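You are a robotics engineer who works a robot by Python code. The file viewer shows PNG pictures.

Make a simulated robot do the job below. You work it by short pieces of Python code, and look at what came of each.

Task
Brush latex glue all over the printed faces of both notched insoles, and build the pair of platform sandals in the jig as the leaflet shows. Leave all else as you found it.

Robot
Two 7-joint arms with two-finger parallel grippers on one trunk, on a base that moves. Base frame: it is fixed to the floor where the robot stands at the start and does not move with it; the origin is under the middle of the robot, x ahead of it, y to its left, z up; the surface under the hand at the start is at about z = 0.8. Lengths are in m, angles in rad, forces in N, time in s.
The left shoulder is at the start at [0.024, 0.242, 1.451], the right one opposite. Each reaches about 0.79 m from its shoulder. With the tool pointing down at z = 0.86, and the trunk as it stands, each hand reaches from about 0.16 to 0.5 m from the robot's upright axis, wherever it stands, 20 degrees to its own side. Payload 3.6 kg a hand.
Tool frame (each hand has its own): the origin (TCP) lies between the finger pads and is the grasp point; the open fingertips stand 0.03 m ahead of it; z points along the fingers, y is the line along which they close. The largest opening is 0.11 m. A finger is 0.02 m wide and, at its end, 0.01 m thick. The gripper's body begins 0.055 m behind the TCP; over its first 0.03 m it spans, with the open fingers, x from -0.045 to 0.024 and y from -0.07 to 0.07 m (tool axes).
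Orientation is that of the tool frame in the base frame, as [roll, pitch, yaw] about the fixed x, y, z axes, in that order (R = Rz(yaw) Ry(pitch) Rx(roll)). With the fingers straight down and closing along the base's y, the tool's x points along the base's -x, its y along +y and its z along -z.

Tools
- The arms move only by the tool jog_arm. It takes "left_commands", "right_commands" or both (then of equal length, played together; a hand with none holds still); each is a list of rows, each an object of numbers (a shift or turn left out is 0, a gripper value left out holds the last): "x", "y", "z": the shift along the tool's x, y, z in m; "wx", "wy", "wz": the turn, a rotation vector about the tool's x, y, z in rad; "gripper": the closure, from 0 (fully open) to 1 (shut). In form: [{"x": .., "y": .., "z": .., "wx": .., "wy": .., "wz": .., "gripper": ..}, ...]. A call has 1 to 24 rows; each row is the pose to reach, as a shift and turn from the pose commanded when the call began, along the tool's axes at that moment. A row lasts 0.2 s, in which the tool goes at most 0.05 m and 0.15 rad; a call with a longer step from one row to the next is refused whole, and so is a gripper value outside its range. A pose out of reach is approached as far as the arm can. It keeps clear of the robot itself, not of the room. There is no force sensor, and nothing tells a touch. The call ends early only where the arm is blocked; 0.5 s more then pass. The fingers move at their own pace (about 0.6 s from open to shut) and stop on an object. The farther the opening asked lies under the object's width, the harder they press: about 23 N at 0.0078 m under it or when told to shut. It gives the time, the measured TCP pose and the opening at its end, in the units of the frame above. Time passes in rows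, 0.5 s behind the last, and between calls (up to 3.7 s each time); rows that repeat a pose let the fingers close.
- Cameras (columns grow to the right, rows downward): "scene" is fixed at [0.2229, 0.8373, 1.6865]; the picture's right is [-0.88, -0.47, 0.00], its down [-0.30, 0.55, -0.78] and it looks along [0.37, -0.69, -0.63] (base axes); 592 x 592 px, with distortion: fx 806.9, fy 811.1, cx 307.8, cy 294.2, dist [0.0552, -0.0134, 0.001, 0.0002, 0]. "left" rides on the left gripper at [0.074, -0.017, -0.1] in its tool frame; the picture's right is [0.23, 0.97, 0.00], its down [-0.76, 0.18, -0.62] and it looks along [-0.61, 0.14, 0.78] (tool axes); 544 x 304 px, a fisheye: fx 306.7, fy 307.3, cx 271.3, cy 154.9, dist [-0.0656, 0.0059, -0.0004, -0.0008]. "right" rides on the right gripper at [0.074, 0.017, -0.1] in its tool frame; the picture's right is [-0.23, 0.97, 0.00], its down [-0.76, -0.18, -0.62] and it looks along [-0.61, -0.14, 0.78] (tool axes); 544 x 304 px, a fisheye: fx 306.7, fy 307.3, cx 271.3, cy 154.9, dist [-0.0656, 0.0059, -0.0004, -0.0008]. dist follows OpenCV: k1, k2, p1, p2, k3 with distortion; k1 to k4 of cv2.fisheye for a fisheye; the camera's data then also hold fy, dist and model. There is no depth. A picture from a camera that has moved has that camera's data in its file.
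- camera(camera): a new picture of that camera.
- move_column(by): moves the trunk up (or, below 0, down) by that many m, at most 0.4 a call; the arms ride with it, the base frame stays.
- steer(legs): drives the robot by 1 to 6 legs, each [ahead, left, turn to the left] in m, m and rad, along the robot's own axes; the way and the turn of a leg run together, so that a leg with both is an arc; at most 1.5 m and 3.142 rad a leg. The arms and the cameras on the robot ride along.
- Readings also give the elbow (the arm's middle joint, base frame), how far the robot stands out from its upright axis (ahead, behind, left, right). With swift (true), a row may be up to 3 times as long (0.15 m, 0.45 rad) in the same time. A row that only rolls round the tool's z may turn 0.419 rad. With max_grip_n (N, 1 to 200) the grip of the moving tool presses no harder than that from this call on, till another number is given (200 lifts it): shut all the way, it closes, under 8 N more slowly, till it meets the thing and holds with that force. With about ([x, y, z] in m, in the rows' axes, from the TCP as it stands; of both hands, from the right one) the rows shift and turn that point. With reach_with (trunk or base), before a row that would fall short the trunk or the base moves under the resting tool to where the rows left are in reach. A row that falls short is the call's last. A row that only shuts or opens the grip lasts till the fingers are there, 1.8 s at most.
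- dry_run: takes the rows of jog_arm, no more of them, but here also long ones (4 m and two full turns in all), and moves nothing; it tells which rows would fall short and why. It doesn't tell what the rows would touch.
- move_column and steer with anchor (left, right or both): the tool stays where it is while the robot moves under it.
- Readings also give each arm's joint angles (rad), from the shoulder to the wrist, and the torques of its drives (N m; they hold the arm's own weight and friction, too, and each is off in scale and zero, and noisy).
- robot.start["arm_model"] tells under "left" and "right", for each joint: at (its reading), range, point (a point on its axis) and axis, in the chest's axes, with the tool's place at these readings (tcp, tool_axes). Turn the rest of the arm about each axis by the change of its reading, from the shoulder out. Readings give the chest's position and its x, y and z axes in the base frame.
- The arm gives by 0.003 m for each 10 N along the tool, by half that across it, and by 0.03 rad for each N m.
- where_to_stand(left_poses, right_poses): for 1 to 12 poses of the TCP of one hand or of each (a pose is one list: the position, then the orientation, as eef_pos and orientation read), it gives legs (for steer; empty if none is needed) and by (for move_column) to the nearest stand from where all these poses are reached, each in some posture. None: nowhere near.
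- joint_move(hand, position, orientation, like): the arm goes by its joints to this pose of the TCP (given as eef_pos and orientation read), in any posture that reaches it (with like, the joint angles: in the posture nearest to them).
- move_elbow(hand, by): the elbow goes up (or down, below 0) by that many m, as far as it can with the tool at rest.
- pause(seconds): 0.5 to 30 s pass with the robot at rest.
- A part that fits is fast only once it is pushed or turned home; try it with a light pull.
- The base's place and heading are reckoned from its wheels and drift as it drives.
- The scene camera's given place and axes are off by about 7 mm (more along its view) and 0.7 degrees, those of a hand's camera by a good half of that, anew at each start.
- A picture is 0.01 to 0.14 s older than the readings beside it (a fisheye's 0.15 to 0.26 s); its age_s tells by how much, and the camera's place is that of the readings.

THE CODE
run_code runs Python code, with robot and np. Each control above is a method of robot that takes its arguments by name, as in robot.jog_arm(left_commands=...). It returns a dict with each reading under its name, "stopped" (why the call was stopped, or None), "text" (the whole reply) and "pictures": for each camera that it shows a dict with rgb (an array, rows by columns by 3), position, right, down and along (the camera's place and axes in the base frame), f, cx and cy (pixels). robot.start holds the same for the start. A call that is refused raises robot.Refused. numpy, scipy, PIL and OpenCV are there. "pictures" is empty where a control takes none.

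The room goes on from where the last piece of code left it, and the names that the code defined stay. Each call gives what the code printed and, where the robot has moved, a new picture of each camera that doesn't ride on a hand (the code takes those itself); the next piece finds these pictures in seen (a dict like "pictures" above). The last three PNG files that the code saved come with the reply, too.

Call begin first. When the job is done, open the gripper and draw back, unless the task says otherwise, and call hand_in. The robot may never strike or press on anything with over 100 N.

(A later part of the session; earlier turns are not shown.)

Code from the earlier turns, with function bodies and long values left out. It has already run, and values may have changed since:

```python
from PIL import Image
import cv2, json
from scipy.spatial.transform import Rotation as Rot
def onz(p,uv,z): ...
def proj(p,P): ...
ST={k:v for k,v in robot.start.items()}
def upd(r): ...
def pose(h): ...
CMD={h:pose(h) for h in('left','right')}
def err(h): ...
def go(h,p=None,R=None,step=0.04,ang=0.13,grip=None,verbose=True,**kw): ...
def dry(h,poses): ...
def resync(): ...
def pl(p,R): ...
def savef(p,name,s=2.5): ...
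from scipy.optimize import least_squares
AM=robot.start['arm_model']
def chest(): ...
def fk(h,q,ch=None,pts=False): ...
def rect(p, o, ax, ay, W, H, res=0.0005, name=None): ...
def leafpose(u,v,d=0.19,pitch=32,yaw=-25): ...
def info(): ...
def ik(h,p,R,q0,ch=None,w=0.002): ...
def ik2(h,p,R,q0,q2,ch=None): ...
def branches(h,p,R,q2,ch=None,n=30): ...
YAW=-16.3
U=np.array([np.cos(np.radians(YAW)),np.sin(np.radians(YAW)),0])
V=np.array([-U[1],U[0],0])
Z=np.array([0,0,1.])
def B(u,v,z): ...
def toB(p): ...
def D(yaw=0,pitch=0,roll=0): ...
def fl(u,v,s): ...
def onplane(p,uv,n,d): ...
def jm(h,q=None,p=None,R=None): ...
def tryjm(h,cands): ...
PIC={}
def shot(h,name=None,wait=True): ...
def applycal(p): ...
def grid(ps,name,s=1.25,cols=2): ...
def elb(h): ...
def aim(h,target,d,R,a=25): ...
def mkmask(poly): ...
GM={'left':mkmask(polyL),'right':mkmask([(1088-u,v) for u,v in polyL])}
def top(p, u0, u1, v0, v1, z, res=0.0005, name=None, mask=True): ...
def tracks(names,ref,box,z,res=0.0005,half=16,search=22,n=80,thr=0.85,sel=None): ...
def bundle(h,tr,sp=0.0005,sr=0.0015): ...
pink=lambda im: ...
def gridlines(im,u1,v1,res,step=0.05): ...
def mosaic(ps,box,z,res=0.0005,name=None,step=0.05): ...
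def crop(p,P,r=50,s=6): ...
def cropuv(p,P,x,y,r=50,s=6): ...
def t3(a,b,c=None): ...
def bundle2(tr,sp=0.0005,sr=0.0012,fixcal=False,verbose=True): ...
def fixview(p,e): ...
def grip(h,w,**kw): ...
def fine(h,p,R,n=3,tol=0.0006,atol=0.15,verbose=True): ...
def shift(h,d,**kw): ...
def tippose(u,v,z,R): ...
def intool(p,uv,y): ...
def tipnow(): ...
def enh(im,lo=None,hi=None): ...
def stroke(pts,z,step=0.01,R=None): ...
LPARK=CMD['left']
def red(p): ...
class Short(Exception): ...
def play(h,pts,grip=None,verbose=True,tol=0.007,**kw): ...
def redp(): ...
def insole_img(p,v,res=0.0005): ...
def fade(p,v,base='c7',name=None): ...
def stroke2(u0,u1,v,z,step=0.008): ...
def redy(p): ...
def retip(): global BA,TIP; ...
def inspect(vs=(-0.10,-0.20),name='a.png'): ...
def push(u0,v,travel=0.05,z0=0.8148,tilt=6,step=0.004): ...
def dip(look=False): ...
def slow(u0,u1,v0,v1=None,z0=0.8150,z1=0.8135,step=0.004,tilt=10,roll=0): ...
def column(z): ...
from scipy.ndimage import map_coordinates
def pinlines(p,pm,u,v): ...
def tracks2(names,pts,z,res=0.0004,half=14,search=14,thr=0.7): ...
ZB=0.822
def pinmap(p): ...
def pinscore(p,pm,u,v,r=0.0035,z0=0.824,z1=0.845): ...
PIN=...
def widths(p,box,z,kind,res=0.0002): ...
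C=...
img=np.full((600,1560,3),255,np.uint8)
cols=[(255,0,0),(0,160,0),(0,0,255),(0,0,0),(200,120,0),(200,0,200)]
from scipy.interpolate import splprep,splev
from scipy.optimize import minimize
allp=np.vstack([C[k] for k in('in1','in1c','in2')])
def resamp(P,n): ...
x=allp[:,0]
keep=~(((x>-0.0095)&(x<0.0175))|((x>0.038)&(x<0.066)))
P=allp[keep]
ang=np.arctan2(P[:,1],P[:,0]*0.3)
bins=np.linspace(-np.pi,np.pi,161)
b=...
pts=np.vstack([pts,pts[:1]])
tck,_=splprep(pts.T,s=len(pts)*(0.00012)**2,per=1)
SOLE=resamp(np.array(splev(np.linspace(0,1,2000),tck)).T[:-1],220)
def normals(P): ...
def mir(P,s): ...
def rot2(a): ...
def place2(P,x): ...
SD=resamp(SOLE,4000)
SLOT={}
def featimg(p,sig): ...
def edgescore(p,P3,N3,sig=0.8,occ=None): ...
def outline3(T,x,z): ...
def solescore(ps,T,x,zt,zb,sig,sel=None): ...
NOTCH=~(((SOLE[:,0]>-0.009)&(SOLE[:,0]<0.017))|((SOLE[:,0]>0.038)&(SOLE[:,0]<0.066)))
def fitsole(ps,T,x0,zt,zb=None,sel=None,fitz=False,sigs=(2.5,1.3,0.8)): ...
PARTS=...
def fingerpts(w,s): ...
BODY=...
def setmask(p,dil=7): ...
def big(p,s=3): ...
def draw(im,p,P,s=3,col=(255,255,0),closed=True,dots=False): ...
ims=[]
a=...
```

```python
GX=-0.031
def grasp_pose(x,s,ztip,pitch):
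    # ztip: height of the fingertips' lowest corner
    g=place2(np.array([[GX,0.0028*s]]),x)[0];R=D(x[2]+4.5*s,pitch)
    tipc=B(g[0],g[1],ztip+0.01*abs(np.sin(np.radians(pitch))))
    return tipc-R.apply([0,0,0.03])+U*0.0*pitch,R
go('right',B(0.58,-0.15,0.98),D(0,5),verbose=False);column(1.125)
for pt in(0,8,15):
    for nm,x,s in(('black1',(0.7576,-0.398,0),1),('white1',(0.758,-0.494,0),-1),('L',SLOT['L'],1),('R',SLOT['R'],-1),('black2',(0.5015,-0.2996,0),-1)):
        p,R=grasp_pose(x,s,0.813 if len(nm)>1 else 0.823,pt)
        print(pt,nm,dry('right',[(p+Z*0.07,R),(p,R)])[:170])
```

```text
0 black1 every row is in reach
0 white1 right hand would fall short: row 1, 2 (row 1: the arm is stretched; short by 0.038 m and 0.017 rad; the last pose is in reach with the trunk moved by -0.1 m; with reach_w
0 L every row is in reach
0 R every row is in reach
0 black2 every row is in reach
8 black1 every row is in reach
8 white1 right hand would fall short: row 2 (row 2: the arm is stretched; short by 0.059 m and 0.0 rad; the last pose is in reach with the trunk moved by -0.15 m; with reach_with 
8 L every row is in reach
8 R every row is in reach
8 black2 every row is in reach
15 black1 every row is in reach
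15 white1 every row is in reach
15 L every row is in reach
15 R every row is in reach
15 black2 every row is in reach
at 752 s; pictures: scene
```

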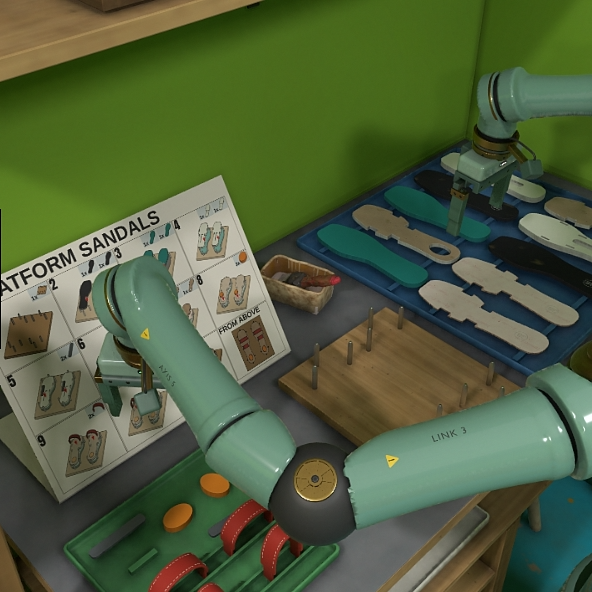

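```python
def fine(h,p,R,n=4,tol=0.0007,atol=0.2,verbose=True):
    p=np.array(p,float)
    for i in range(n+1):
        pm,Rm=pose(h);e=p-pm;a=(R*Rm.inv())
        if (np.linalg.norm(e)<tol and np.degrees(a.magnitude())<atol) or i==n: break
        if np.linalg.norm(e)>0.008: raise Short('fine: big error %s'%e)
        k=0.9 if i==0 else 0.7
        play(h,[(CMD[h][0]+k*e,Rot.from_rotvec(k*a.as_rotvec())*CMD[h][1])],verbose=False,tol=0.01)
    if verbose: print(h,'fine',toB(pm),np.round(toB(pm-p)*1000,1),np.round(np.degrees(toB((Rm*R.inv()).as_rotvec())),2),i)
def mshot(h,name=None):
    p=shot(h,name);setmask(p);return p
def show(items,name='a.png',s=2):
    ims=[]
    for p,outs in items:
        im=big(p,s)
        for o in outs: draw(im,p,o,s,dots=True)
        ims.append(im)
    Image.fromarray(np.vstack(ims)).save(name)
ZR=0.8125
INFO={'black1':(1,0.0065,(0.7576,-0.3979,-0.43)),'black2':(-1,0.0065,(0.5015,-0.2996,0.84)),'teal1':(-1,0.009,(0.7568,-0.1013,0.56)),'teal2':(1,0.009,(0.7584,-0.2991,-0.08)),
      'white1':(-1,0.012,(0.7579,-0.4942,0.87)),'white2':(1,0.012,(0.5013,-0.398,-0.16)),'cork1':(1,0.006,(0.7565,-0.2003,-0.4)),'cork2':(-1,0.006,(0.5024,-0.4947,0.54))}
J={}
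def hover(k,pitch=0,dz=0.0008,view=True,sel=None,vp=None):
    s,th,x=INFO[k];T=mir(SOLE,s);items=[]
    if view:
        go('right',*(vp or (B(x[0]-0.075,x[1]+0.015,0.985),D(0,-2))),verbose=False);grip('right',0.11);p=mshot('right')
        x,sc=fitsole([p],T,x,ZR+th,ZR,sel);print('view fit',x,sc,'other hand',fitsole([p],mir(SOLE,-s),x,ZR+th,ZR,sel,sigs=(1.3,0.8))[1],'elbow',elb('right'));items.append((p,[outline3(T,x,ZR+th)[0]]))
    pg,Rg=grasp_pose(x,s,ZR+dz,pitch)
    go('right',pg+Z*0.06,Rg,grip=1-0.068/0.11,verbose=False);go('right',pg+Z*0.022,Rg,step=0.02,verbose=False);fine('right',pg+Z*0.022,Rg)
    p=mshot('right');x2,sc=fitsole([p],T,x,ZR+th,ZR,sel,sigs=(1.5,0.9));print('near fit',x2,sc,'elbow',elb('right'))
    items.append((p,[outline3(T,x2,ZR+th)[0]]));show(items)
    J.update(k=k,s=s,th=th,x=np.array(x),x2=x2,pitch=pitch,dz=dz,sel=sel,T=T,pg=pg,Rg=Rg)
hover('black1',5)
```

```text
right width 0.1099 None
view fit [ 0.7587 -0.3975 -0.1781] 1.225179672241211 other hand 0.9241995215415955 elbow [ 0.4057 -0.4202  1.1227]
right fine [ 0.7253 -0.3949  0.8676] [ 0.2 -0.1  1.5] [ 0.04 -0.1  -0.26] 4
near fit [ 0.7583 -0.397  -0.3372] 0.7545222043991089 elbow [ 0.4193 -0.3941  1.0626]
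at 760 s; pictures: scene, a.png
```

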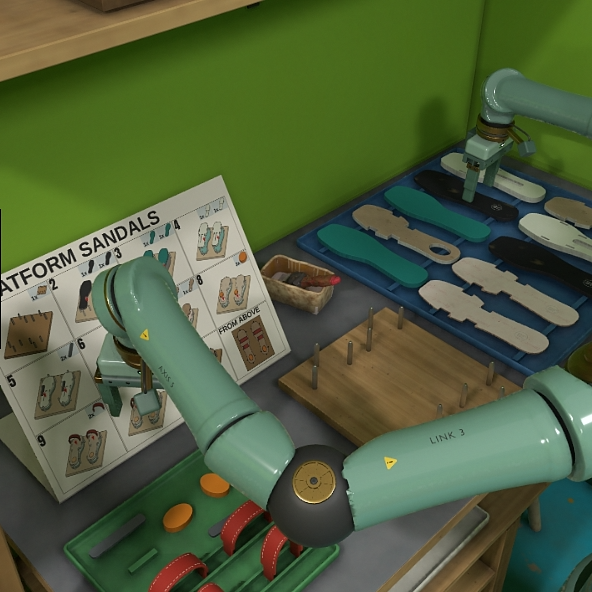

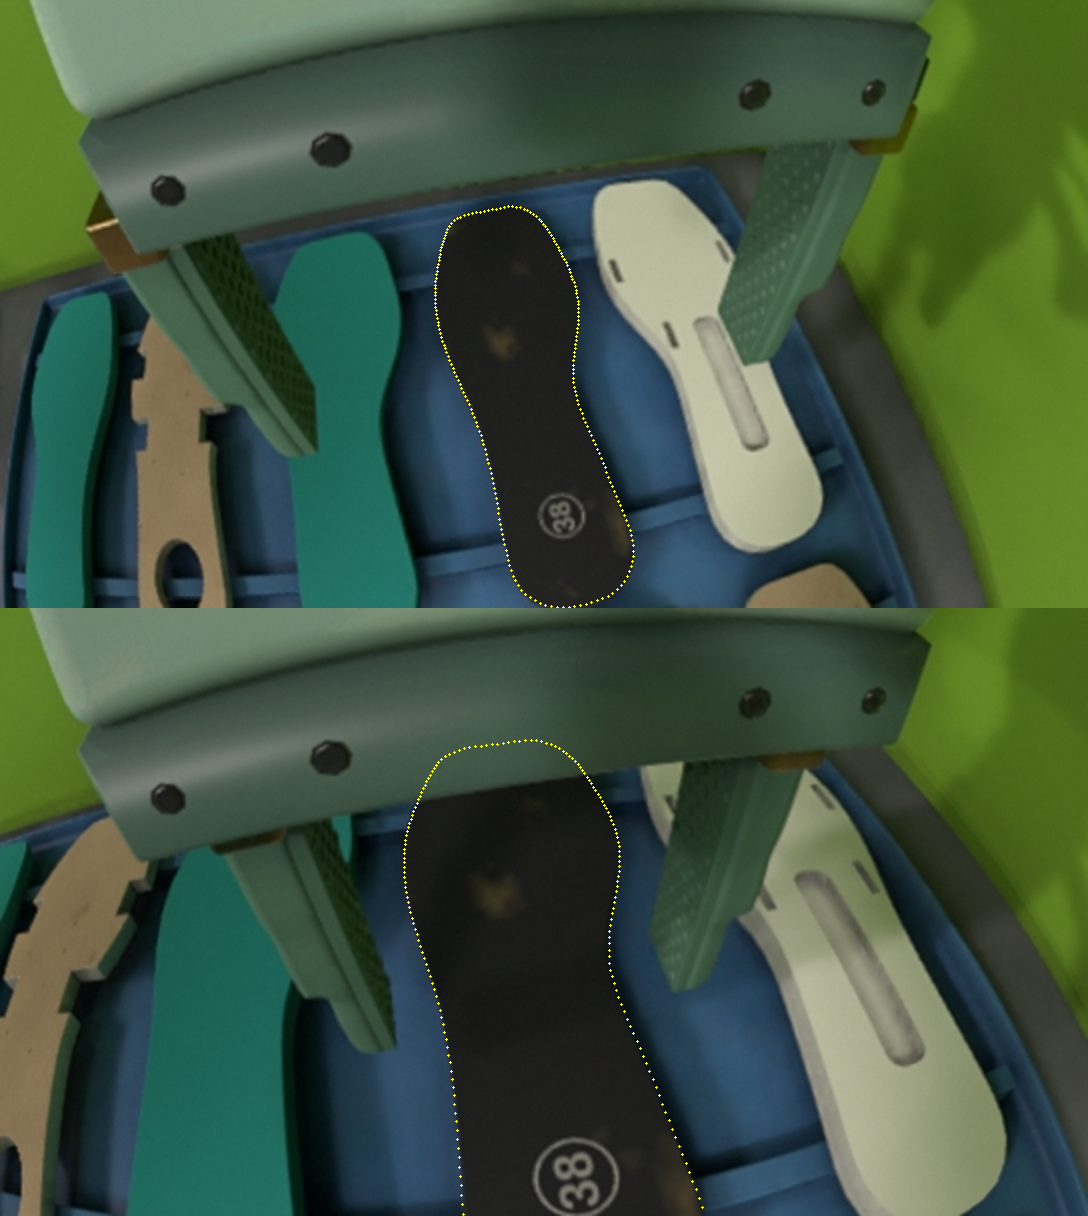

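```python
def virt(p,pose0):
    q={k:v for k,v in p.items() if not isinstance(k,tuple)};pt,Rt=p['tcp'];Rd=pose0[1]*Rt.inv()
    q['position']=pose0[0]+Rd.apply(p['position']-pt)
    for k in('right','down','along'): q[k]=Rd.apply(p[k])
    q['tcp']=pose0;return q
def take(lift=0.075):
    pg,Rg=grasp_pose(J['x2'],J['s'],ZR+J['dz'],J['pitch'])
    pm,Rm=pose('right');d=pg-pm
    go('right',CMD['right'][0]+d+Z*0.004,step=0.01,verbose=False)
    go('right',CMD['right'][0]+(pg-pose('right')[0]),step=0.004,verbose=False);fine('right',pg,Rg,n=2,tol=0.0008,atol=0.5)
    w=grip('right',0.0,max_grip_n=30)
    p=mshot('right');J['g']=pose('right')
    x3,sc=fitsole([p],J['T'],J['x2'],ZR+J['th'],ZR,J['sel'],sigs=(1.5,0.9));print('closed fit',x3,sc,'tcp',toB(J['g'][0]))
    shift('right',Z*0.012,step=0.006,verbose=False);shift('right',Z*(lift-0.012),step=0.025,verbose=False)
    q=virt(mshot('right'),J['g']);x4,sc=fitsole([q],J['T'],x3,ZR+J['th'],ZR,J['sel'],fitz=True,sigs=(1.5,0.9));print('lifted fit',x4,sc,ST['right_gripper_width'])
    x4,_=fitsole([q],J['T'],x3,ZR+J['th'],ZR,J['sel'],sigs=(1.5,0.9));print('lifted fit, fixed z',x4)
    J['xh']=x4;show([(q,[outline3(J['T'],x4,ZR+J['th'])[0]])])
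take()
```

```text
right fine [ 0.7246 -0.3939  0.8442] [-0.1  0.4  0.1] [ 0.04 -0.1  -0.1 ] 0
right width 0.0501 None
closed fit [ 0.7587 -0.3966 -0.3996] 0.315121054649353 tcp [ 0.7244 -0.3942  0.8442]
lifted fit [ 0.7596 -0.3973 -0.1727  0.8175] 0.43481579422950745 0.0501
lifted fit, fixed z [ 0.7589 -0.3971 -0.2166]
at 766 s; pictures: scene, a.png
```

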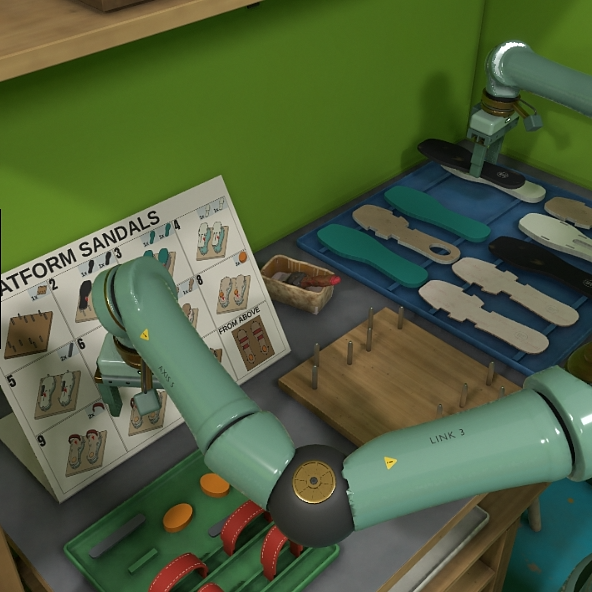

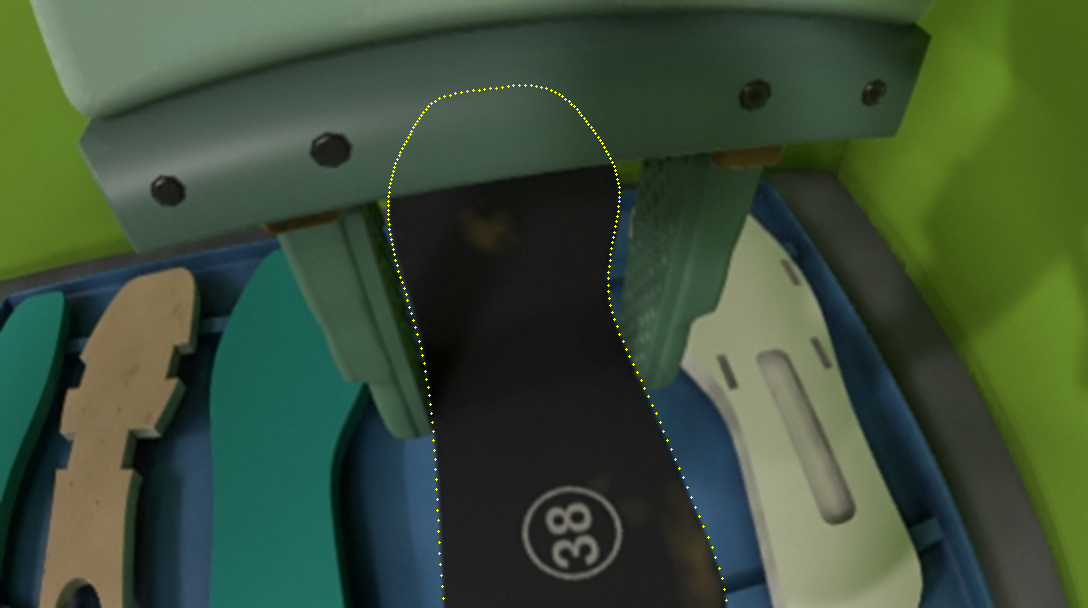

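```python
def slotpose(slot,zb,dx=(0,0,0)):
    x=np.array(SLOT[slot])+np.array(dx);xh=J['xh'];Rz=Rot.from_euler('z',x[2]-xh[2],degrees=True)
    p=B(x[0],x[1],zb)+Rz.apply(J['g'][0]-B(xh[0],xh[1],ZR));return p,Rz*J['g'][1]
def heldpose():
    pt,Rt=pose('right');Rd=Rt*J['g'][1].inv();xh=J['xh'];c=toB(pt+Rd.apply(B(xh[0],xh[1],ZR)-J['g'][0]))
    return np.array([c[0],c[1],xh[2]+np.degrees(Rd.as_rotvec()[2])]),c[2]
def pinpts():
    return np.array([B(u,v,z) for u,v in PIN.values() for z in(0.822,0.845,0.868)])
def carry(slot,side=True):
    J['slot']=slot;p,R=slotpose(slot,0.880)
    if side: go('left',B(0.50,SLOT[slot][1]+0.20,0.94),D(-85,15),verbose=False)
    pm=CMD['right'][0];go('right',np.r_[pm[:2],max(pm[2],p[2]+0.025)],verbose=False)
    go('right',p+Z*0.025,R,verbose=False);go('right',p,R,step=0.0125,verbose=False);fine('right',p,R)
    x,zb=heldpose();pr=mshot('right');items=[(pr,[outline3(J['T'],x,zb+J['th'])[0],pinpts()])]
    x1,_=fitsole([pr],J['T'],x,zb+J['th'],None,J['sel'],sigs=(1.2,0.8))
    print('slot',SLOT[slot],'held',x,zb,'right cam',x1)
    if side:
        pl_=mshot('left');x2,sc=fitsole([pl_],J['T'],x,zb+J['th'],zb,J['sel'],sigs=(1.3,0.8));print('left cam',x2,sc)
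        items.append((pl_,[outline3(J['T'],x,zb+J['th'])[0],pinpts()]))
    show(items,s=2)
carry('L')
```

```text
right fine [0.4599 0.1902 0.9128] [-0.6 -0.5  1.1] [-0.14  0.22  0.21] 4
slot [ 0.495   0.1874 -1.0628] held [ 0.4943  0.1869 -0.8574] 0.8809748187094264 right cam [ 0.4948  0.1876 -0.6709]
left cam [0.4859 0.2053 5.4168] 0.5792667865753174
at 776 s; pictures: scene, a.png
```

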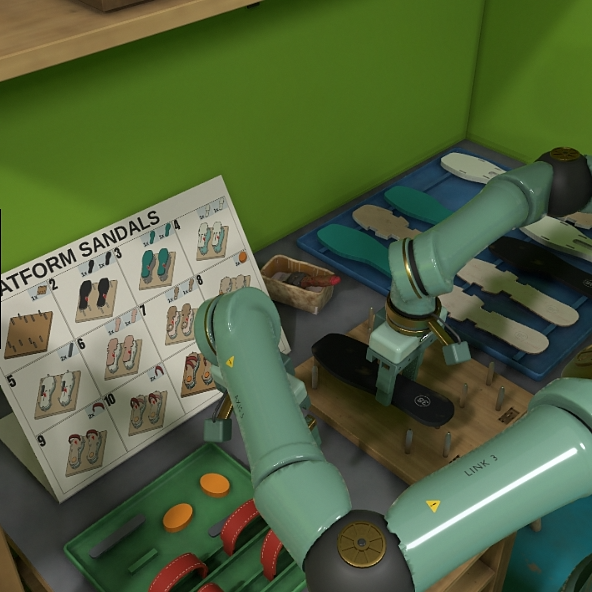

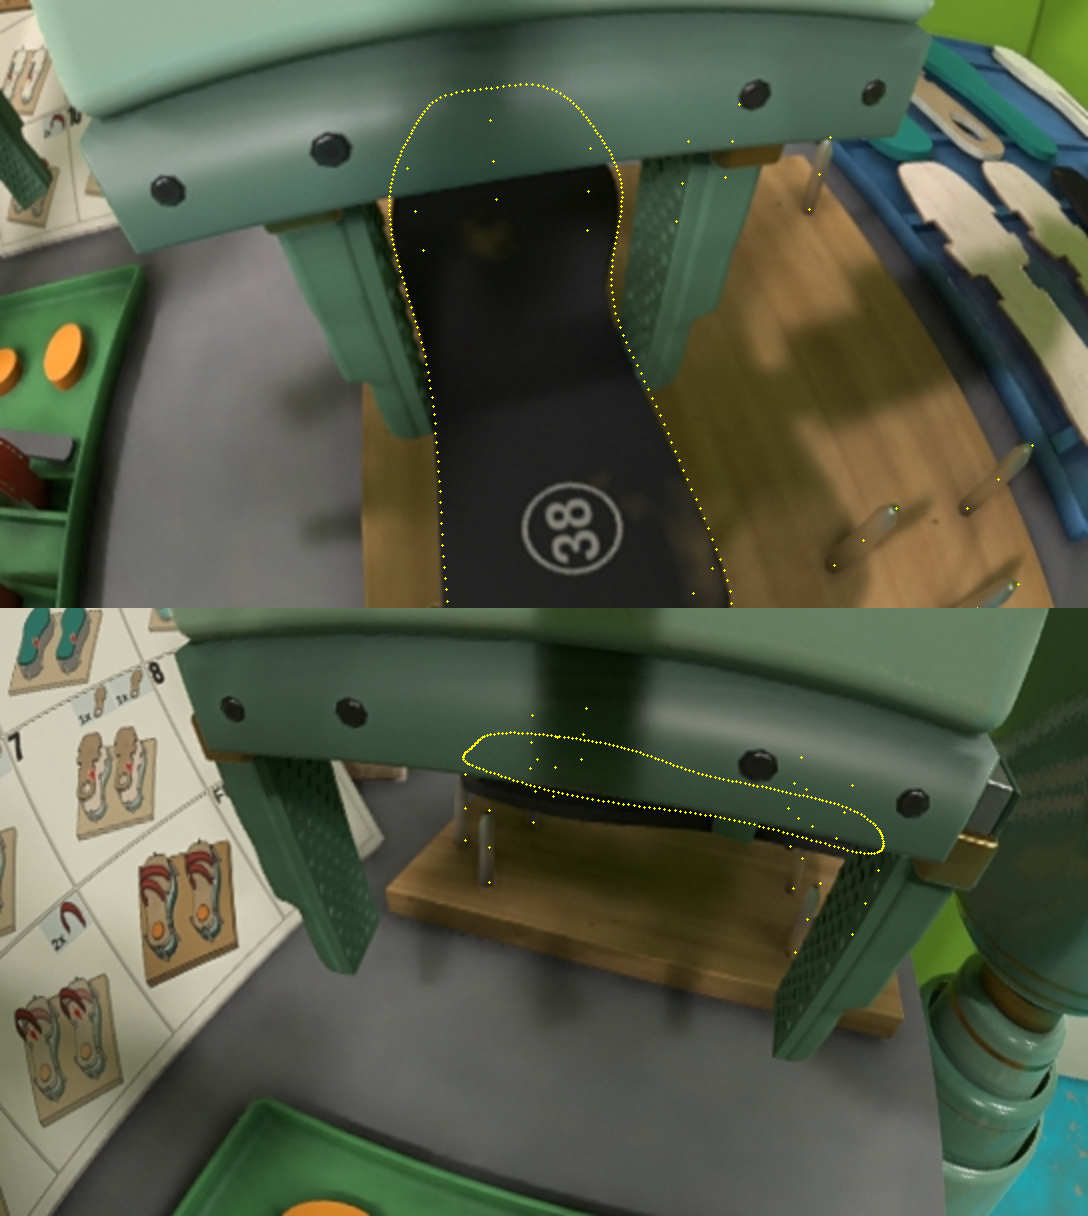

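```python
def soleframe(xh,zb=ZR): return B(xh[0],xh[1],zb),Rot.from_euler('z',YAW+xh[2],degrees=True)
def sethand():
    c,Rs=soleframe(J['xh']);g,Rg=J['g'];J['H']=(Rg.inv().apply(c-g),Rg.inv()*Rs)
def heldframe(tcp=None,H=None):
    pt,Rt=tcp or pose('right');H=H or J['H'];return pt+Rt.apply(H[0]),Rt*H[1]
def frame_pts(F,T,z):
    N=normals(T);return F[0]+F[1].apply(np.c_[T,np.full(len(T),z)]),F[1].apply(np.c_[N,np.zeros(len(T))])
def perturb(H,y):
    # y: dx, dy (m), yaw, pitch (deg) about the grip point, in the sole's frame
    piv=np.array([GX,0,J['th']/2]);dR=Rot.from_euler('zy',[y[2],y[3]],degrees=True)
    return H[0]+H[1].apply(piv-dR.apply(piv)+np.array([y[0],y[1],0])),H[1]*dR
def fithand(p,sigs=(1.5,0.9)):
    sc=np.array([1e-3,1e-3,0.5,1.0]);y=np.zeros(4)
    def f(v,sig):
        P,N=frame_pts(heldframe(p['tcp'],perturb(J['H'],v*sc)),J['T'],J['th'])
        if J['sel'] is not None: P,N=P[J['sel']],N[J['sel']]
        s,ok=edgescore(p,P[ok0],N[ok0],sig);return -s.sum()/len(s)+0.004*v[0]**2
    P,N=frame_pts(heldframe(p['tcp']),J['T'],J['th'])
    if J['sel'] is not None: P,N=P[J['sel']],N[J['sel']]
    ok0=edgescore(p,P,N)[1]&edgescore(p,P-U*0.004,N)[1]&edgescore(p,P+U*0.004,N)[1]
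    for sig in sigs: y=minimize(f,y,args=(sig,),method='Nelder-Mead',options=dict(xatol=0.02,fatol=1e-5,initial_simplex=np.vstack([y,y+np.eye(4)*sig*0.7]))).x
    y=y*sc;J['H']=perturb(J['H'],y);print('in-hand change',np.round(y*[1000,1000,1,1],2));return y
def target(slot,zb,dx=(0,0,0)):
    c,Rs=soleframe(np.array(SLOT[slot])+dx,zb);H=J['H'];R=Rs*H[1].inv();return c-R.apply(H[0]),R
def heldinfo():
    c,Rs=heldframe();e=(Rot.from_euler('z',-YAW,degrees=True)*Rs).as_euler('ZYX',degrees=True);return np.r_[toB(c),e]
sethand();pr=mshot('right');fithand(pr);print(heldinfo())
go('left',B(0.50,0.37,0.94),D(-85,25),verbose=False)
pl_=mshot('left')
show([(q,[frame_pts(heldframe(),J['T'],J['th'])[0],pinpts()]) for q in(pr,pl_)])
```

```text
in-hand change [-0.05  1.21  0.81  0.05]
[ 0.4943  0.1882  0.8809 -0.2239  0.3227 -0.1982]
at 778 s; pictures: scene, a.png
```

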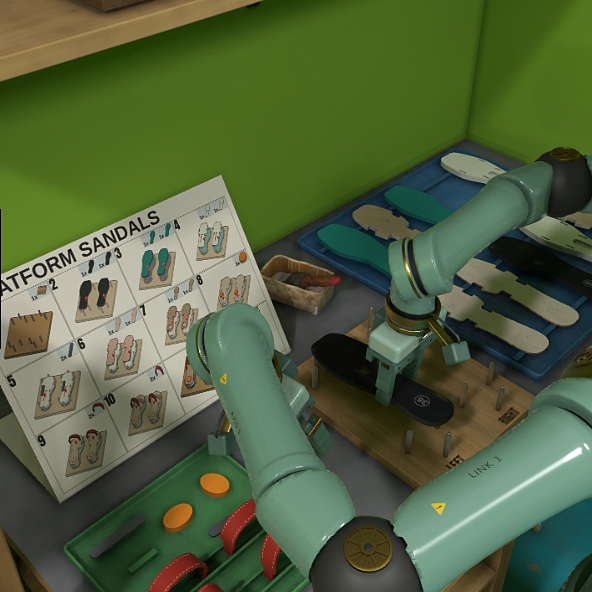

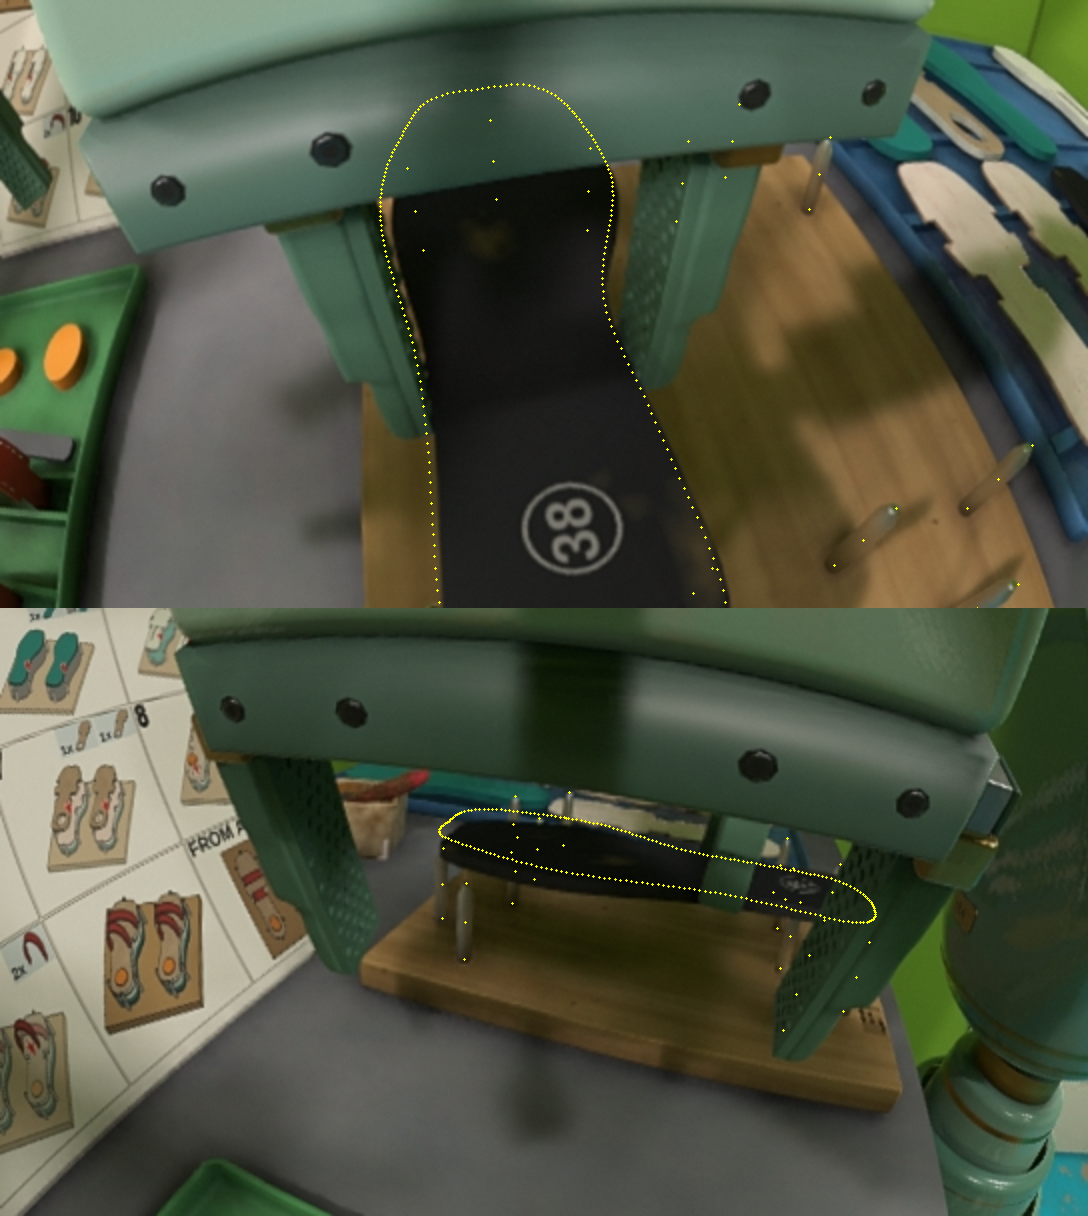

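```python
def edgescore(p,P3,N3,sig=0.8,occ=None):
    uv=proj(p,P3);d=proj(p,P3+N3*0.001)-uv;t=proj(p,P3+np.cross(Z,N3)*0.001)-uv;t/=np.linalg.norm(t,axis=1)[:,None]+1e-9;n=np.c_[t[:,1],-t[:,0]]
    n*=np.sign((n*d).sum(1))[:,None]
    ok=(uv[:,0]>3)&(uv[:,0]<540)&(uv[:,1]>3)&(uv[:,1]<300)
    m=p.get('mask',GM[p['hand']]);iu=np.clip(uv,0,[543,303]).astype(int);ok&=m[iu[:,1],iu[:,0]]==0
    F=featimg(p,sig)
    S=lambda q: np.stack([map_coordinates(F[...,c],q.T[::-1],order=1,mode='nearest') for c in range(3)],1)
    a,b,ref=S(uv+n*sig*1.1),S(uv-n*sig*1.1),S(uv-n*(sig*2+3.5))
    g=np.linalg.norm(a-ref,axis=1)-np.linalg.norm(b-ref,axis=1)
    return np.sqrt(np.maximum(g,0)+0.01)*ok,ok
def fithand(ps,sigs=(1.6,0.9),apply=True):
    sc=np.array([1e-3,1e-3,0.5,1.0]);y=np.zeros(4);sel=np.ones(len(J['T']),bool) if J['sel'] is None else J['sel'];oks=[]
    for p in ps:
        P,N=frame_pts(heldframe(p['rt']),J['T'],J['th'])
        oks.append(sel&edgescore(p,P,N)[1]&edgescore(p,P-U*0.004,N)[1]&edgescore(p,P+U*0.004,N)[1])
    def f(v,sig):
        t=0
        for p,ok in zip(ps,oks):
            P,N=frame_pts(heldframe(p['rt'],perturb(J['H'],v*sc)),J['T'],J['th']);t+=edgescore(p,P[ok],N[ok],sig)[0].mean()
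        return -t/len(ps)+0.01*v[0]**2+0.01*v[1]**2+0.005*v[2]**2
    for sig in sigs: y=minimize(f,y,args=(sig,),method='Nelder-Mead',options=dict(xatol=0.02,fatol=1e-5,initial_simplex=np.vstack([y,y+np.diag([.5,.5,.5,1.5])*sig]))).x
    y=y*sc;print('in-hand change',np.round(y*[1000,1000,1,1],2),[o.sum() for o in oks])
    if apply: J['H']=perturb(J['H'],y)
    return y
pr['rt']=pl_['rt']=pose('right');sethand()
fithand([pl_],apply=False);fithand([pr]);print(heldinfo())
show([(q,[frame_pts(heldframe(),J['T'],J['th'])[0],pinpts()]) for q in(pr,pl_)])
```

```text
in-hand change [0.18 0.05 0.01 3.33] [np.int64(171)]
in-hand change [-0.77 -0.44  0.33  1.02] [np.int64(47)]
[ 0.4936  0.1876  0.8809 -0.7118  1.1259 -0.1835]
at 778 s; pictures: a.png
```

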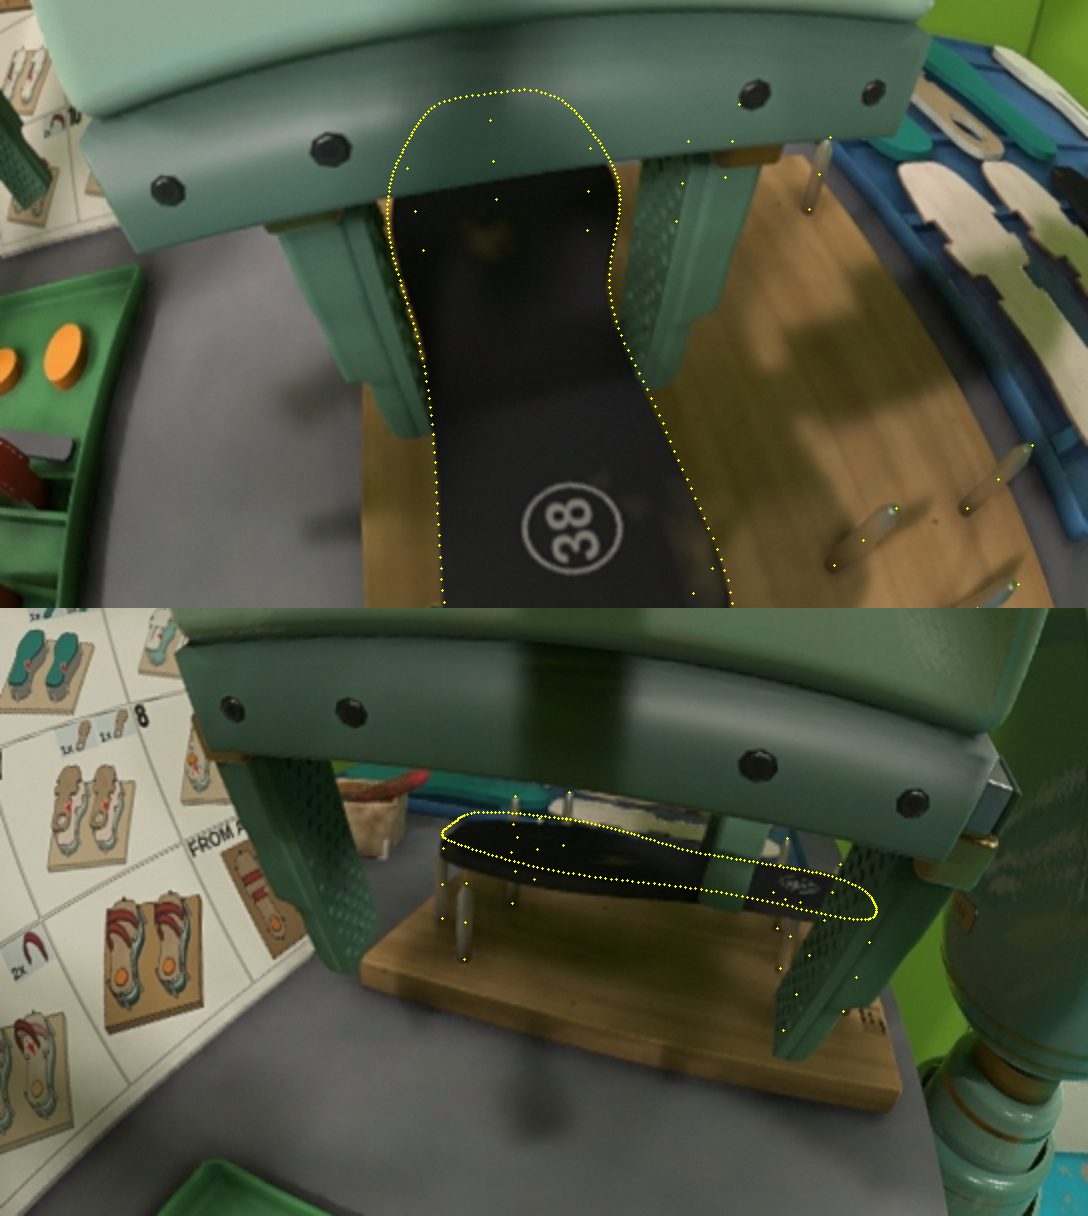

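```python
sethand();fithand([pl_])
def servo(zb,n=3,verbose=True,step=0.006,dx=(0,0,0),tol=0.0007):
    p,R=target(J['slot'],zb,dx);pm,Rm=pose('right')
    go('right',CMD['right'][0]+(p-pm),(R*Rm.inv())*CMD['right'][1],step=step,verbose=False,tol=0.01)
    if n: fine('right',p,R,n=n,verbose=False,tol=tol)
    if verbose: print('held',np.round(heldinfo(),4),'slot',SLOT[J['slot']],'arm err',np.round(toB(err('right')[0])*1000,1))
def sidepic(name='a.png',right=False):
    q=mshot('left');q['rt']=pose('right');items=[(q,[frame_pts(heldframe(),J['T'],J['th'])[0],pinpts()])]
    if right: r_=mshot('right');items.append((r_,[frame_pts(heldframe(),J['T'],J['th'])[0],pinpts()]))
    show(items,name);return q
servo(0.875);servo(0.858,n=1,step=0.004)
q=sidepic(right=True);fithand([q],apply=False)
```

```text
in-hand change [0.18 0.05 0.01 3.33] [np.int64(171)]
held [ 0.4942  0.1872  0.8747 -1.5131  0.1898  0.2916] slot [ 0.495   0.1874 -1.0628] arm err [-1.4 -0.9 -1.8]
held [ 0.4954  0.1882  0.8583 -0.9748  0.0007  0.0677] slot [ 0.495   0.1874 -1.0628] arm err [ 1.2 -0.7 -1.7]
in-hand change [ 0.04 -0.4  -0.29  0.1 ] [np.int64(168)]
at 783 s; pictures: scene, a.png
```

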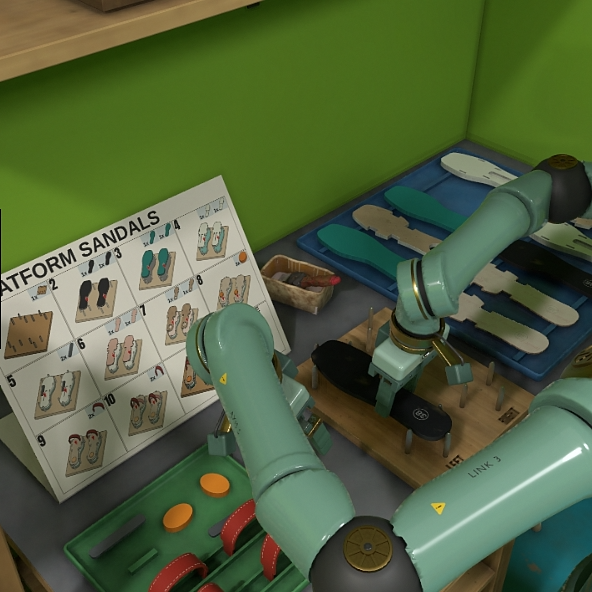

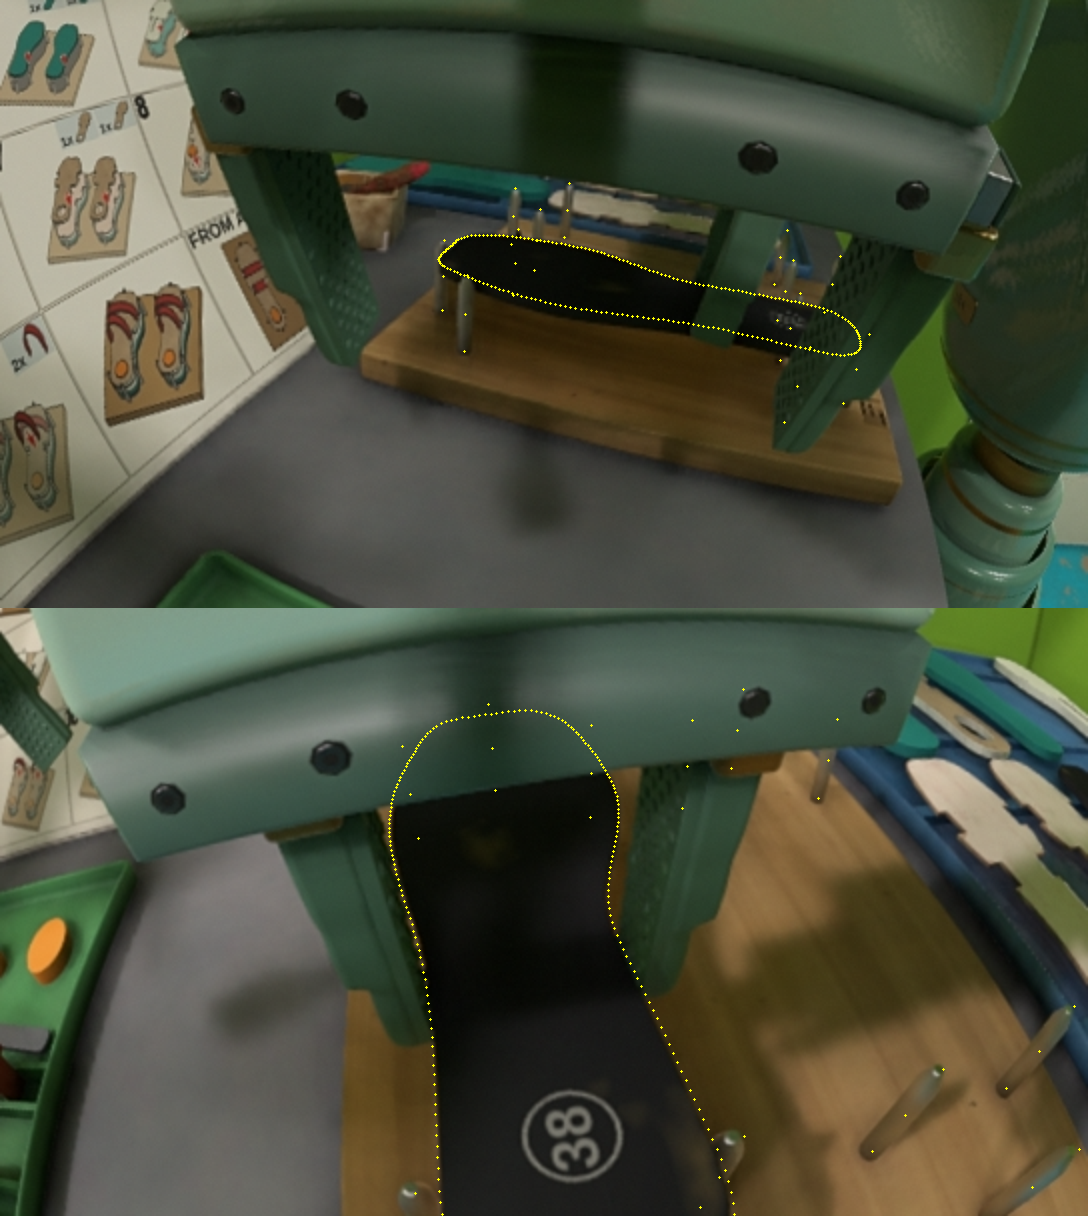

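```python
dx=(0,0.0005,-0.2)
servo(0.840,n=0,dx=dx);servo(0.826,n=1,dx=dx);servo(0.8215,n=0,step=0.003,dx=dx)
def release(up=0.07):
    grip('right',0.066);shift('right',Z*0.02,step=0.01,verbose=False);shift('right',Z*(up-0.02),step=0.025,verbose=False)
def check(slot,zt,s=None,T=None,sel=None,name='a.png'):
    s=s or (1 if slot=='L' else -1);T=mir(SOLE,s)
    go('right',B(0.43,SLOT[slot][1]-0.0,1.0),D(0,-5),grip=0,verbose=False);p=mshot('right','chk')
    x,sc=fitsole([p],T,SLOT[slot],zt,None,sel,sigs=(1.3,0.8));print('placed',x,'slot',SLOT[slot],sc)
    show([(p,[outline3(T,x,zt)[0][::3],pinpts()])],name,s=2)
release()
go('left',*LPARK,verbose=False)
check('L',ZB+0.0065)
```

```text
held [ 0.4952  0.1875  0.8418 -0.8934 -0.4163 -0.1282] slot [ 0.495   0.1874 -1.0628] arm err [ 1.1 -1.3 -0.2]
held [ 0.4955  0.1882  0.8242 -1.3593 -0.1051  0.1893] slot [ 0.495   0.1874 -1.0628] arm err [ 2.  -0.6 -3.6]
held [ 0.4953  0.186   0.8255 -1.7113  0.0049  0.1242] slot [ 0.495   0.1874 -1.0628] arm err [ 2.3 -2.3  0.3]
right width 0.0661 None
placed [ 0.4966  0.1867 -1.8044] slot [ 0.495   0.1874 -1.0628] 1.3863933086395264
at 792 s; pictures: scene, a.png
```

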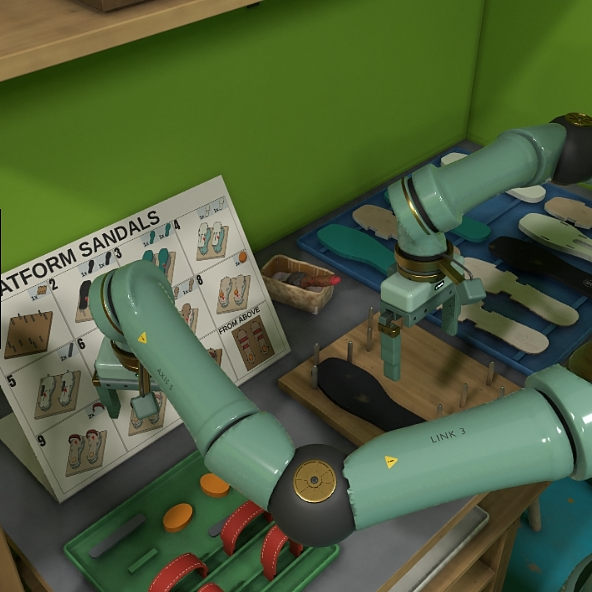

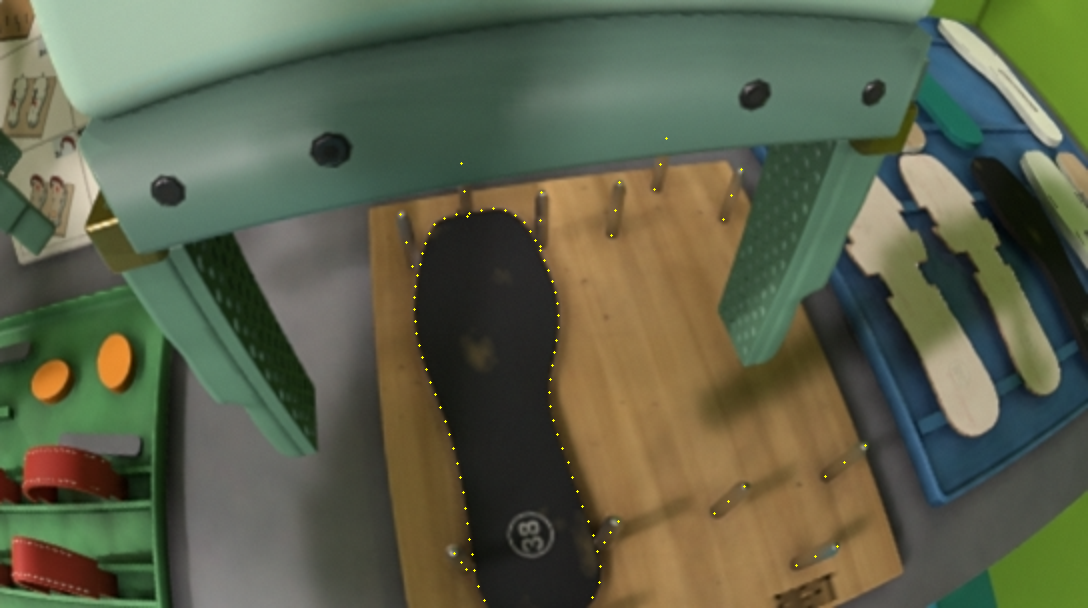

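```python
def slotpt(slot,x,y=0):
    return place2(np.array([[x,y*(1 if slot=='L' else -1)]]),SLOT[slot])[0]
def press(h,q,ztop,depth=0.004,R=None,first=True,last=True,hz=0.915):
    R=R or D(-1,0);p=B(q[0],q[1],ztop+0.03)
    if first: go(h,B(q[0],q[1],hz+0.02),R,grip=1,verbose=False)
    go(h,p+Z*0.012,R,step=0.02,verbose=False);fine(h,p+Z*0.012,R,n=1,verbose=False)
    go(h,CMD[h][0]+(p+Z*0.003-pose(h)[0]),step=0.005,verbose=False);e0=err(h)[0][2];z0=pose(h)[0][2]
    go(h,CMD[h][0]-Z*(z0-p[2]+depth),step=0.002,verbose=False,tol=0.012)
    print('press: tip z',round(pose(h)[0][2]-0.03,4),'expected',round(ztop,4),'give mm',round((err(h)[0][2]-e0)*1000,1))
    shift(h,Z*(depth+0.012),step=0.008,verbose=False)
    if last: go(h,B(q[0],q[1],hz+0.02),verbose=False)
press('right',slotpt('L',0.0,0.003),ZB+0.0065)
pg,Rg=grasp_pose((0.4966,0.1867,-1.8),1,ZB+0.0015,0)
go('right',pg+Z*0.04,Rg,grip=1-0.066/0.11,verbose=False);upd(robot.pause(seconds=0.5));go('right',pg+Z*0.008,Rg,step=0.015,verbose=False);fine('right',pg+Z*0.008,Rg,n=1)
go('right',CMD['right'][0]+pg-pose('right')[0],step=0.004)
grip('right',0,max_grip_n=4);a=mshot('right')
shift('right',Z*0.004,step=0.002);b=mshot('right')
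for q in(a,b): print(fitsole([q],SOLE,(0.4966,0.1867,-1.8),ZB+0.0065,None,None,True,sigs=(1.3,0.8)),toB(q['tcp'][0]))
show([(a,[]),(b,[])],s=2)
```

```text
Traceback (most recent call last):
  File "code99", line 13, in <module>
    press('right',slotpt('L',0.0,0.003),ZB+0.0065)
    ~~~~~^^^^^^^^^^^^^^^^^^^^^^^^^^^^^^^^^^^^^^^^^
  File "code99", line 6, in press
    if first: go(h,B(q[0],q[1],hz+0.02),R,grip=1,verbose=False)
              ~~^^^^^^^^^^^^^^^^^^^^^^^^^^^^^^^^^^^^^^^^^^^^^^^
  File "code3", line 40, in go
    return play(h,interp(CMD[h],(p,R),step,ang),grip,verbose,**kw)
  File "code55", line 14, in play
    raise Short('%s stopped=%s err=%s %s %s'%(h,r['stopped'],e,a,msg))
Short: right stopped=None err=[-0.0186  0.0008  0.0154] [0.2987 1.467  0.1938] ['right hand out of reach, approached as far as the arm can: row 3 (row 3: joint 2 at its end (1 is at the shoulder); short by 0.026 m and 0.017 rad)']
at 793 s; pictures: scene
```

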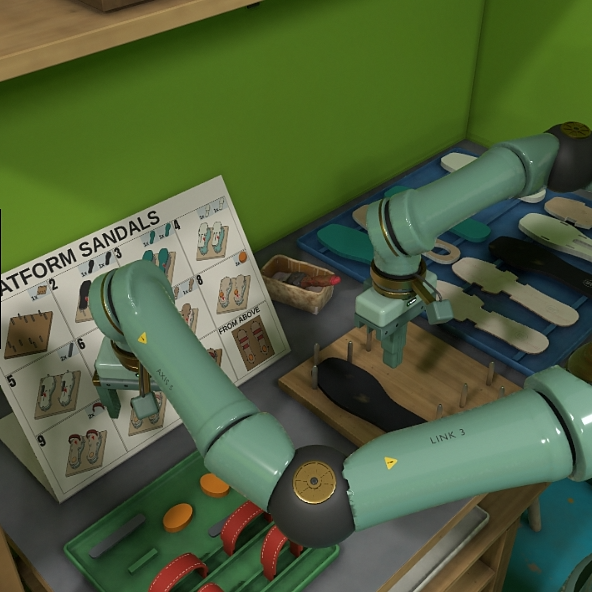

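```python
print(ST['right_joint angles'],elb('right'))
def ik3(h,p,R,q0,q3):
    rg=np.array(AM[h]['range'])+np.array([-0.5,0.5])
    f=lambda q:np.r_[fk(h,q)[0]-p,0.3*(fk(h,q)[1]*R.inv()).as_rotvec(),0.05*(q[2]-q3)]
    s=least_squares(f,q0,bounds=(rg[:,0],rg[:,1]));return s.x,np.linalg.norm(s.fun[:6])
for P in(B(0.495,0.19,0.86),B(0.465,0.19,0.86)):
    q=np.array(ST['right_joint angles'])
    for q3 in(-1.7,-1.5,-1.3,-1.1,-0.9,-0.7):
        q,e=ik3('right',P,D(-1,0),q,q3);print(np.round(q,2),round(e,4),toB(fk('right',q,pts=True)[2][3]))
```

```text
[1.873, -0.412, -1.607, 1.084, 2.306, -1.88, 2.089] [ 0.4255 -0.0973  1.1452]
[ 1.66 -0.45 -1.7   0.96  2.06 -1.74  1.96] 0.0 [ 0.4186 -0.0868  1.0871]
[ 1.52 -0.45 -1.5   0.96  1.9  -1.93  2.02] 0.0 [ 0.4128 -0.0876  1.0548]
[ 1.37 -0.47 -1.3   0.96  1.74 -2.12  2.07] 0.0 [ 0.3999 -0.0824  1.0251]
[ 1.24 -0.52 -1.1   0.96  1.57 -2.29  2.08] 0.0 [ 0.3809 -0.0714  1.0002]
[ 1.1  -0.59 -0.9   0.96  1.37 -2.44  2.06] 0.0 [ 0.3572 -0.0555  0.9825]
[ 0.99 -0.68 -0.7   0.96  1.11 -2.52  1.97] 0.0 [ 0.3309 -0.0361  0.9739]
[ 1.66 -0.42 -1.7   1.11  2.05 -1.75  2.08] 0.0 [ 0.4227 -0.0941  1.0863]
[ 1.49 -0.42 -1.5   1.11  1.9  -1.98  2.16] 0.0 [ 0.4146 -0.0951  1.0457]
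[ 1.31 -0.45 -1.3   1.11  1.76 -2.21  2.22] 0.0 [ 0.3968 -0.0884  1.0087]
[ 1.14 -0.51 -1.1   1.11  1.61 -2.44  2.25] 0.0 [ 0.3703 -0.0742  0.9787]
[ 0.98 -0.6  -0.9   1.11  1.42 -2.63  2.23] 0.0 [ 0.3372 -0.0534  0.9592]
[ 0.82 -0.72 -0.7   1.11  1.1  -2.7   2.08] 0.0 [ 0.3006 -0.0279  0.9534]
at 793 s; pictures: none, as the robot has not moved
```

```python
go('right',B(0.45,0.15,0.96),D(-1,4),verbose=False);column(1.19)
press('right',slotpt('L',-0.03,0.003),ZB+0.0065,R=D(-1,2));print(ST['right_joint angles'])
pg,Rg=grasp_pose((0.4966,0.1867,-1.8),1,ZB+0.0015,2)
go('right',pg+Z*0.04,Rg,grip=1-0.066/0.11,verbose=False);upd(robot.pause(seconds=0.5));go('right',pg+Z*0.008,Rg,step=0.015,verbose=False);fine('right',pg+Z*0.008,Rg,n=1)
go('right',CMD['right'][0]+pg-pose('right')[0],step=0.004)
grip('right',0,max_grip_n=4);a=mshot('right')
shift('right',Z*0.005,step=0.002);b=mshot('right')
for q in(a,b): print(fitsole([q],SOLE,(0.4966,0.1867,-1.8),ZB+0.0065,None,None,True,sigs=(1.3,0.8)),toB(q['tcp'][0]))
show([(a,[]),(b,[])],s=2)
```

```text
Traceback (most recent call last):
  File "code101", line 3, in <module>
    press('right',slotpt('L',-0.03,0.003),ZB+0.0065,R=D(-1,2));print(ST['right_joint angles'])
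    ~~~~~^^^^^^^^^^^^^^^^^^^^^^^^^^^^^^^^^^^^^^^^^^^^^^^^^^^^^
  File "code99", line 6, in press
    if first: go(h,B(q[0],q[1],hz+0.02),R,grip=1,verbose=False)
              ~~^^^^^^^^^^^^^^^^^^^^^^^^^^^^^^^^^^^^^^^^^^^^^^^
  File "code3", line 40, in go
    return play(h,interp(CMD[h],(p,R),step,ang),grip,verbose,**kw)
  File "code55", line 14, in play
    raise Short('%s stopped=%s err=%s %s %s'%(h,r['stopped'],e,a,msg))
Short: right stopped=None err=[-0.0031 -0.004   0.0031] [-0.0375 -0.234  -0.0933] ['right hand out of reach, approached as far as the arm can: row 2 (row 2: joint 2 at its end (1 is at the shoulder); short by 0.006 m and 0.0 rad)']
at 796 s; pictures: scene
```

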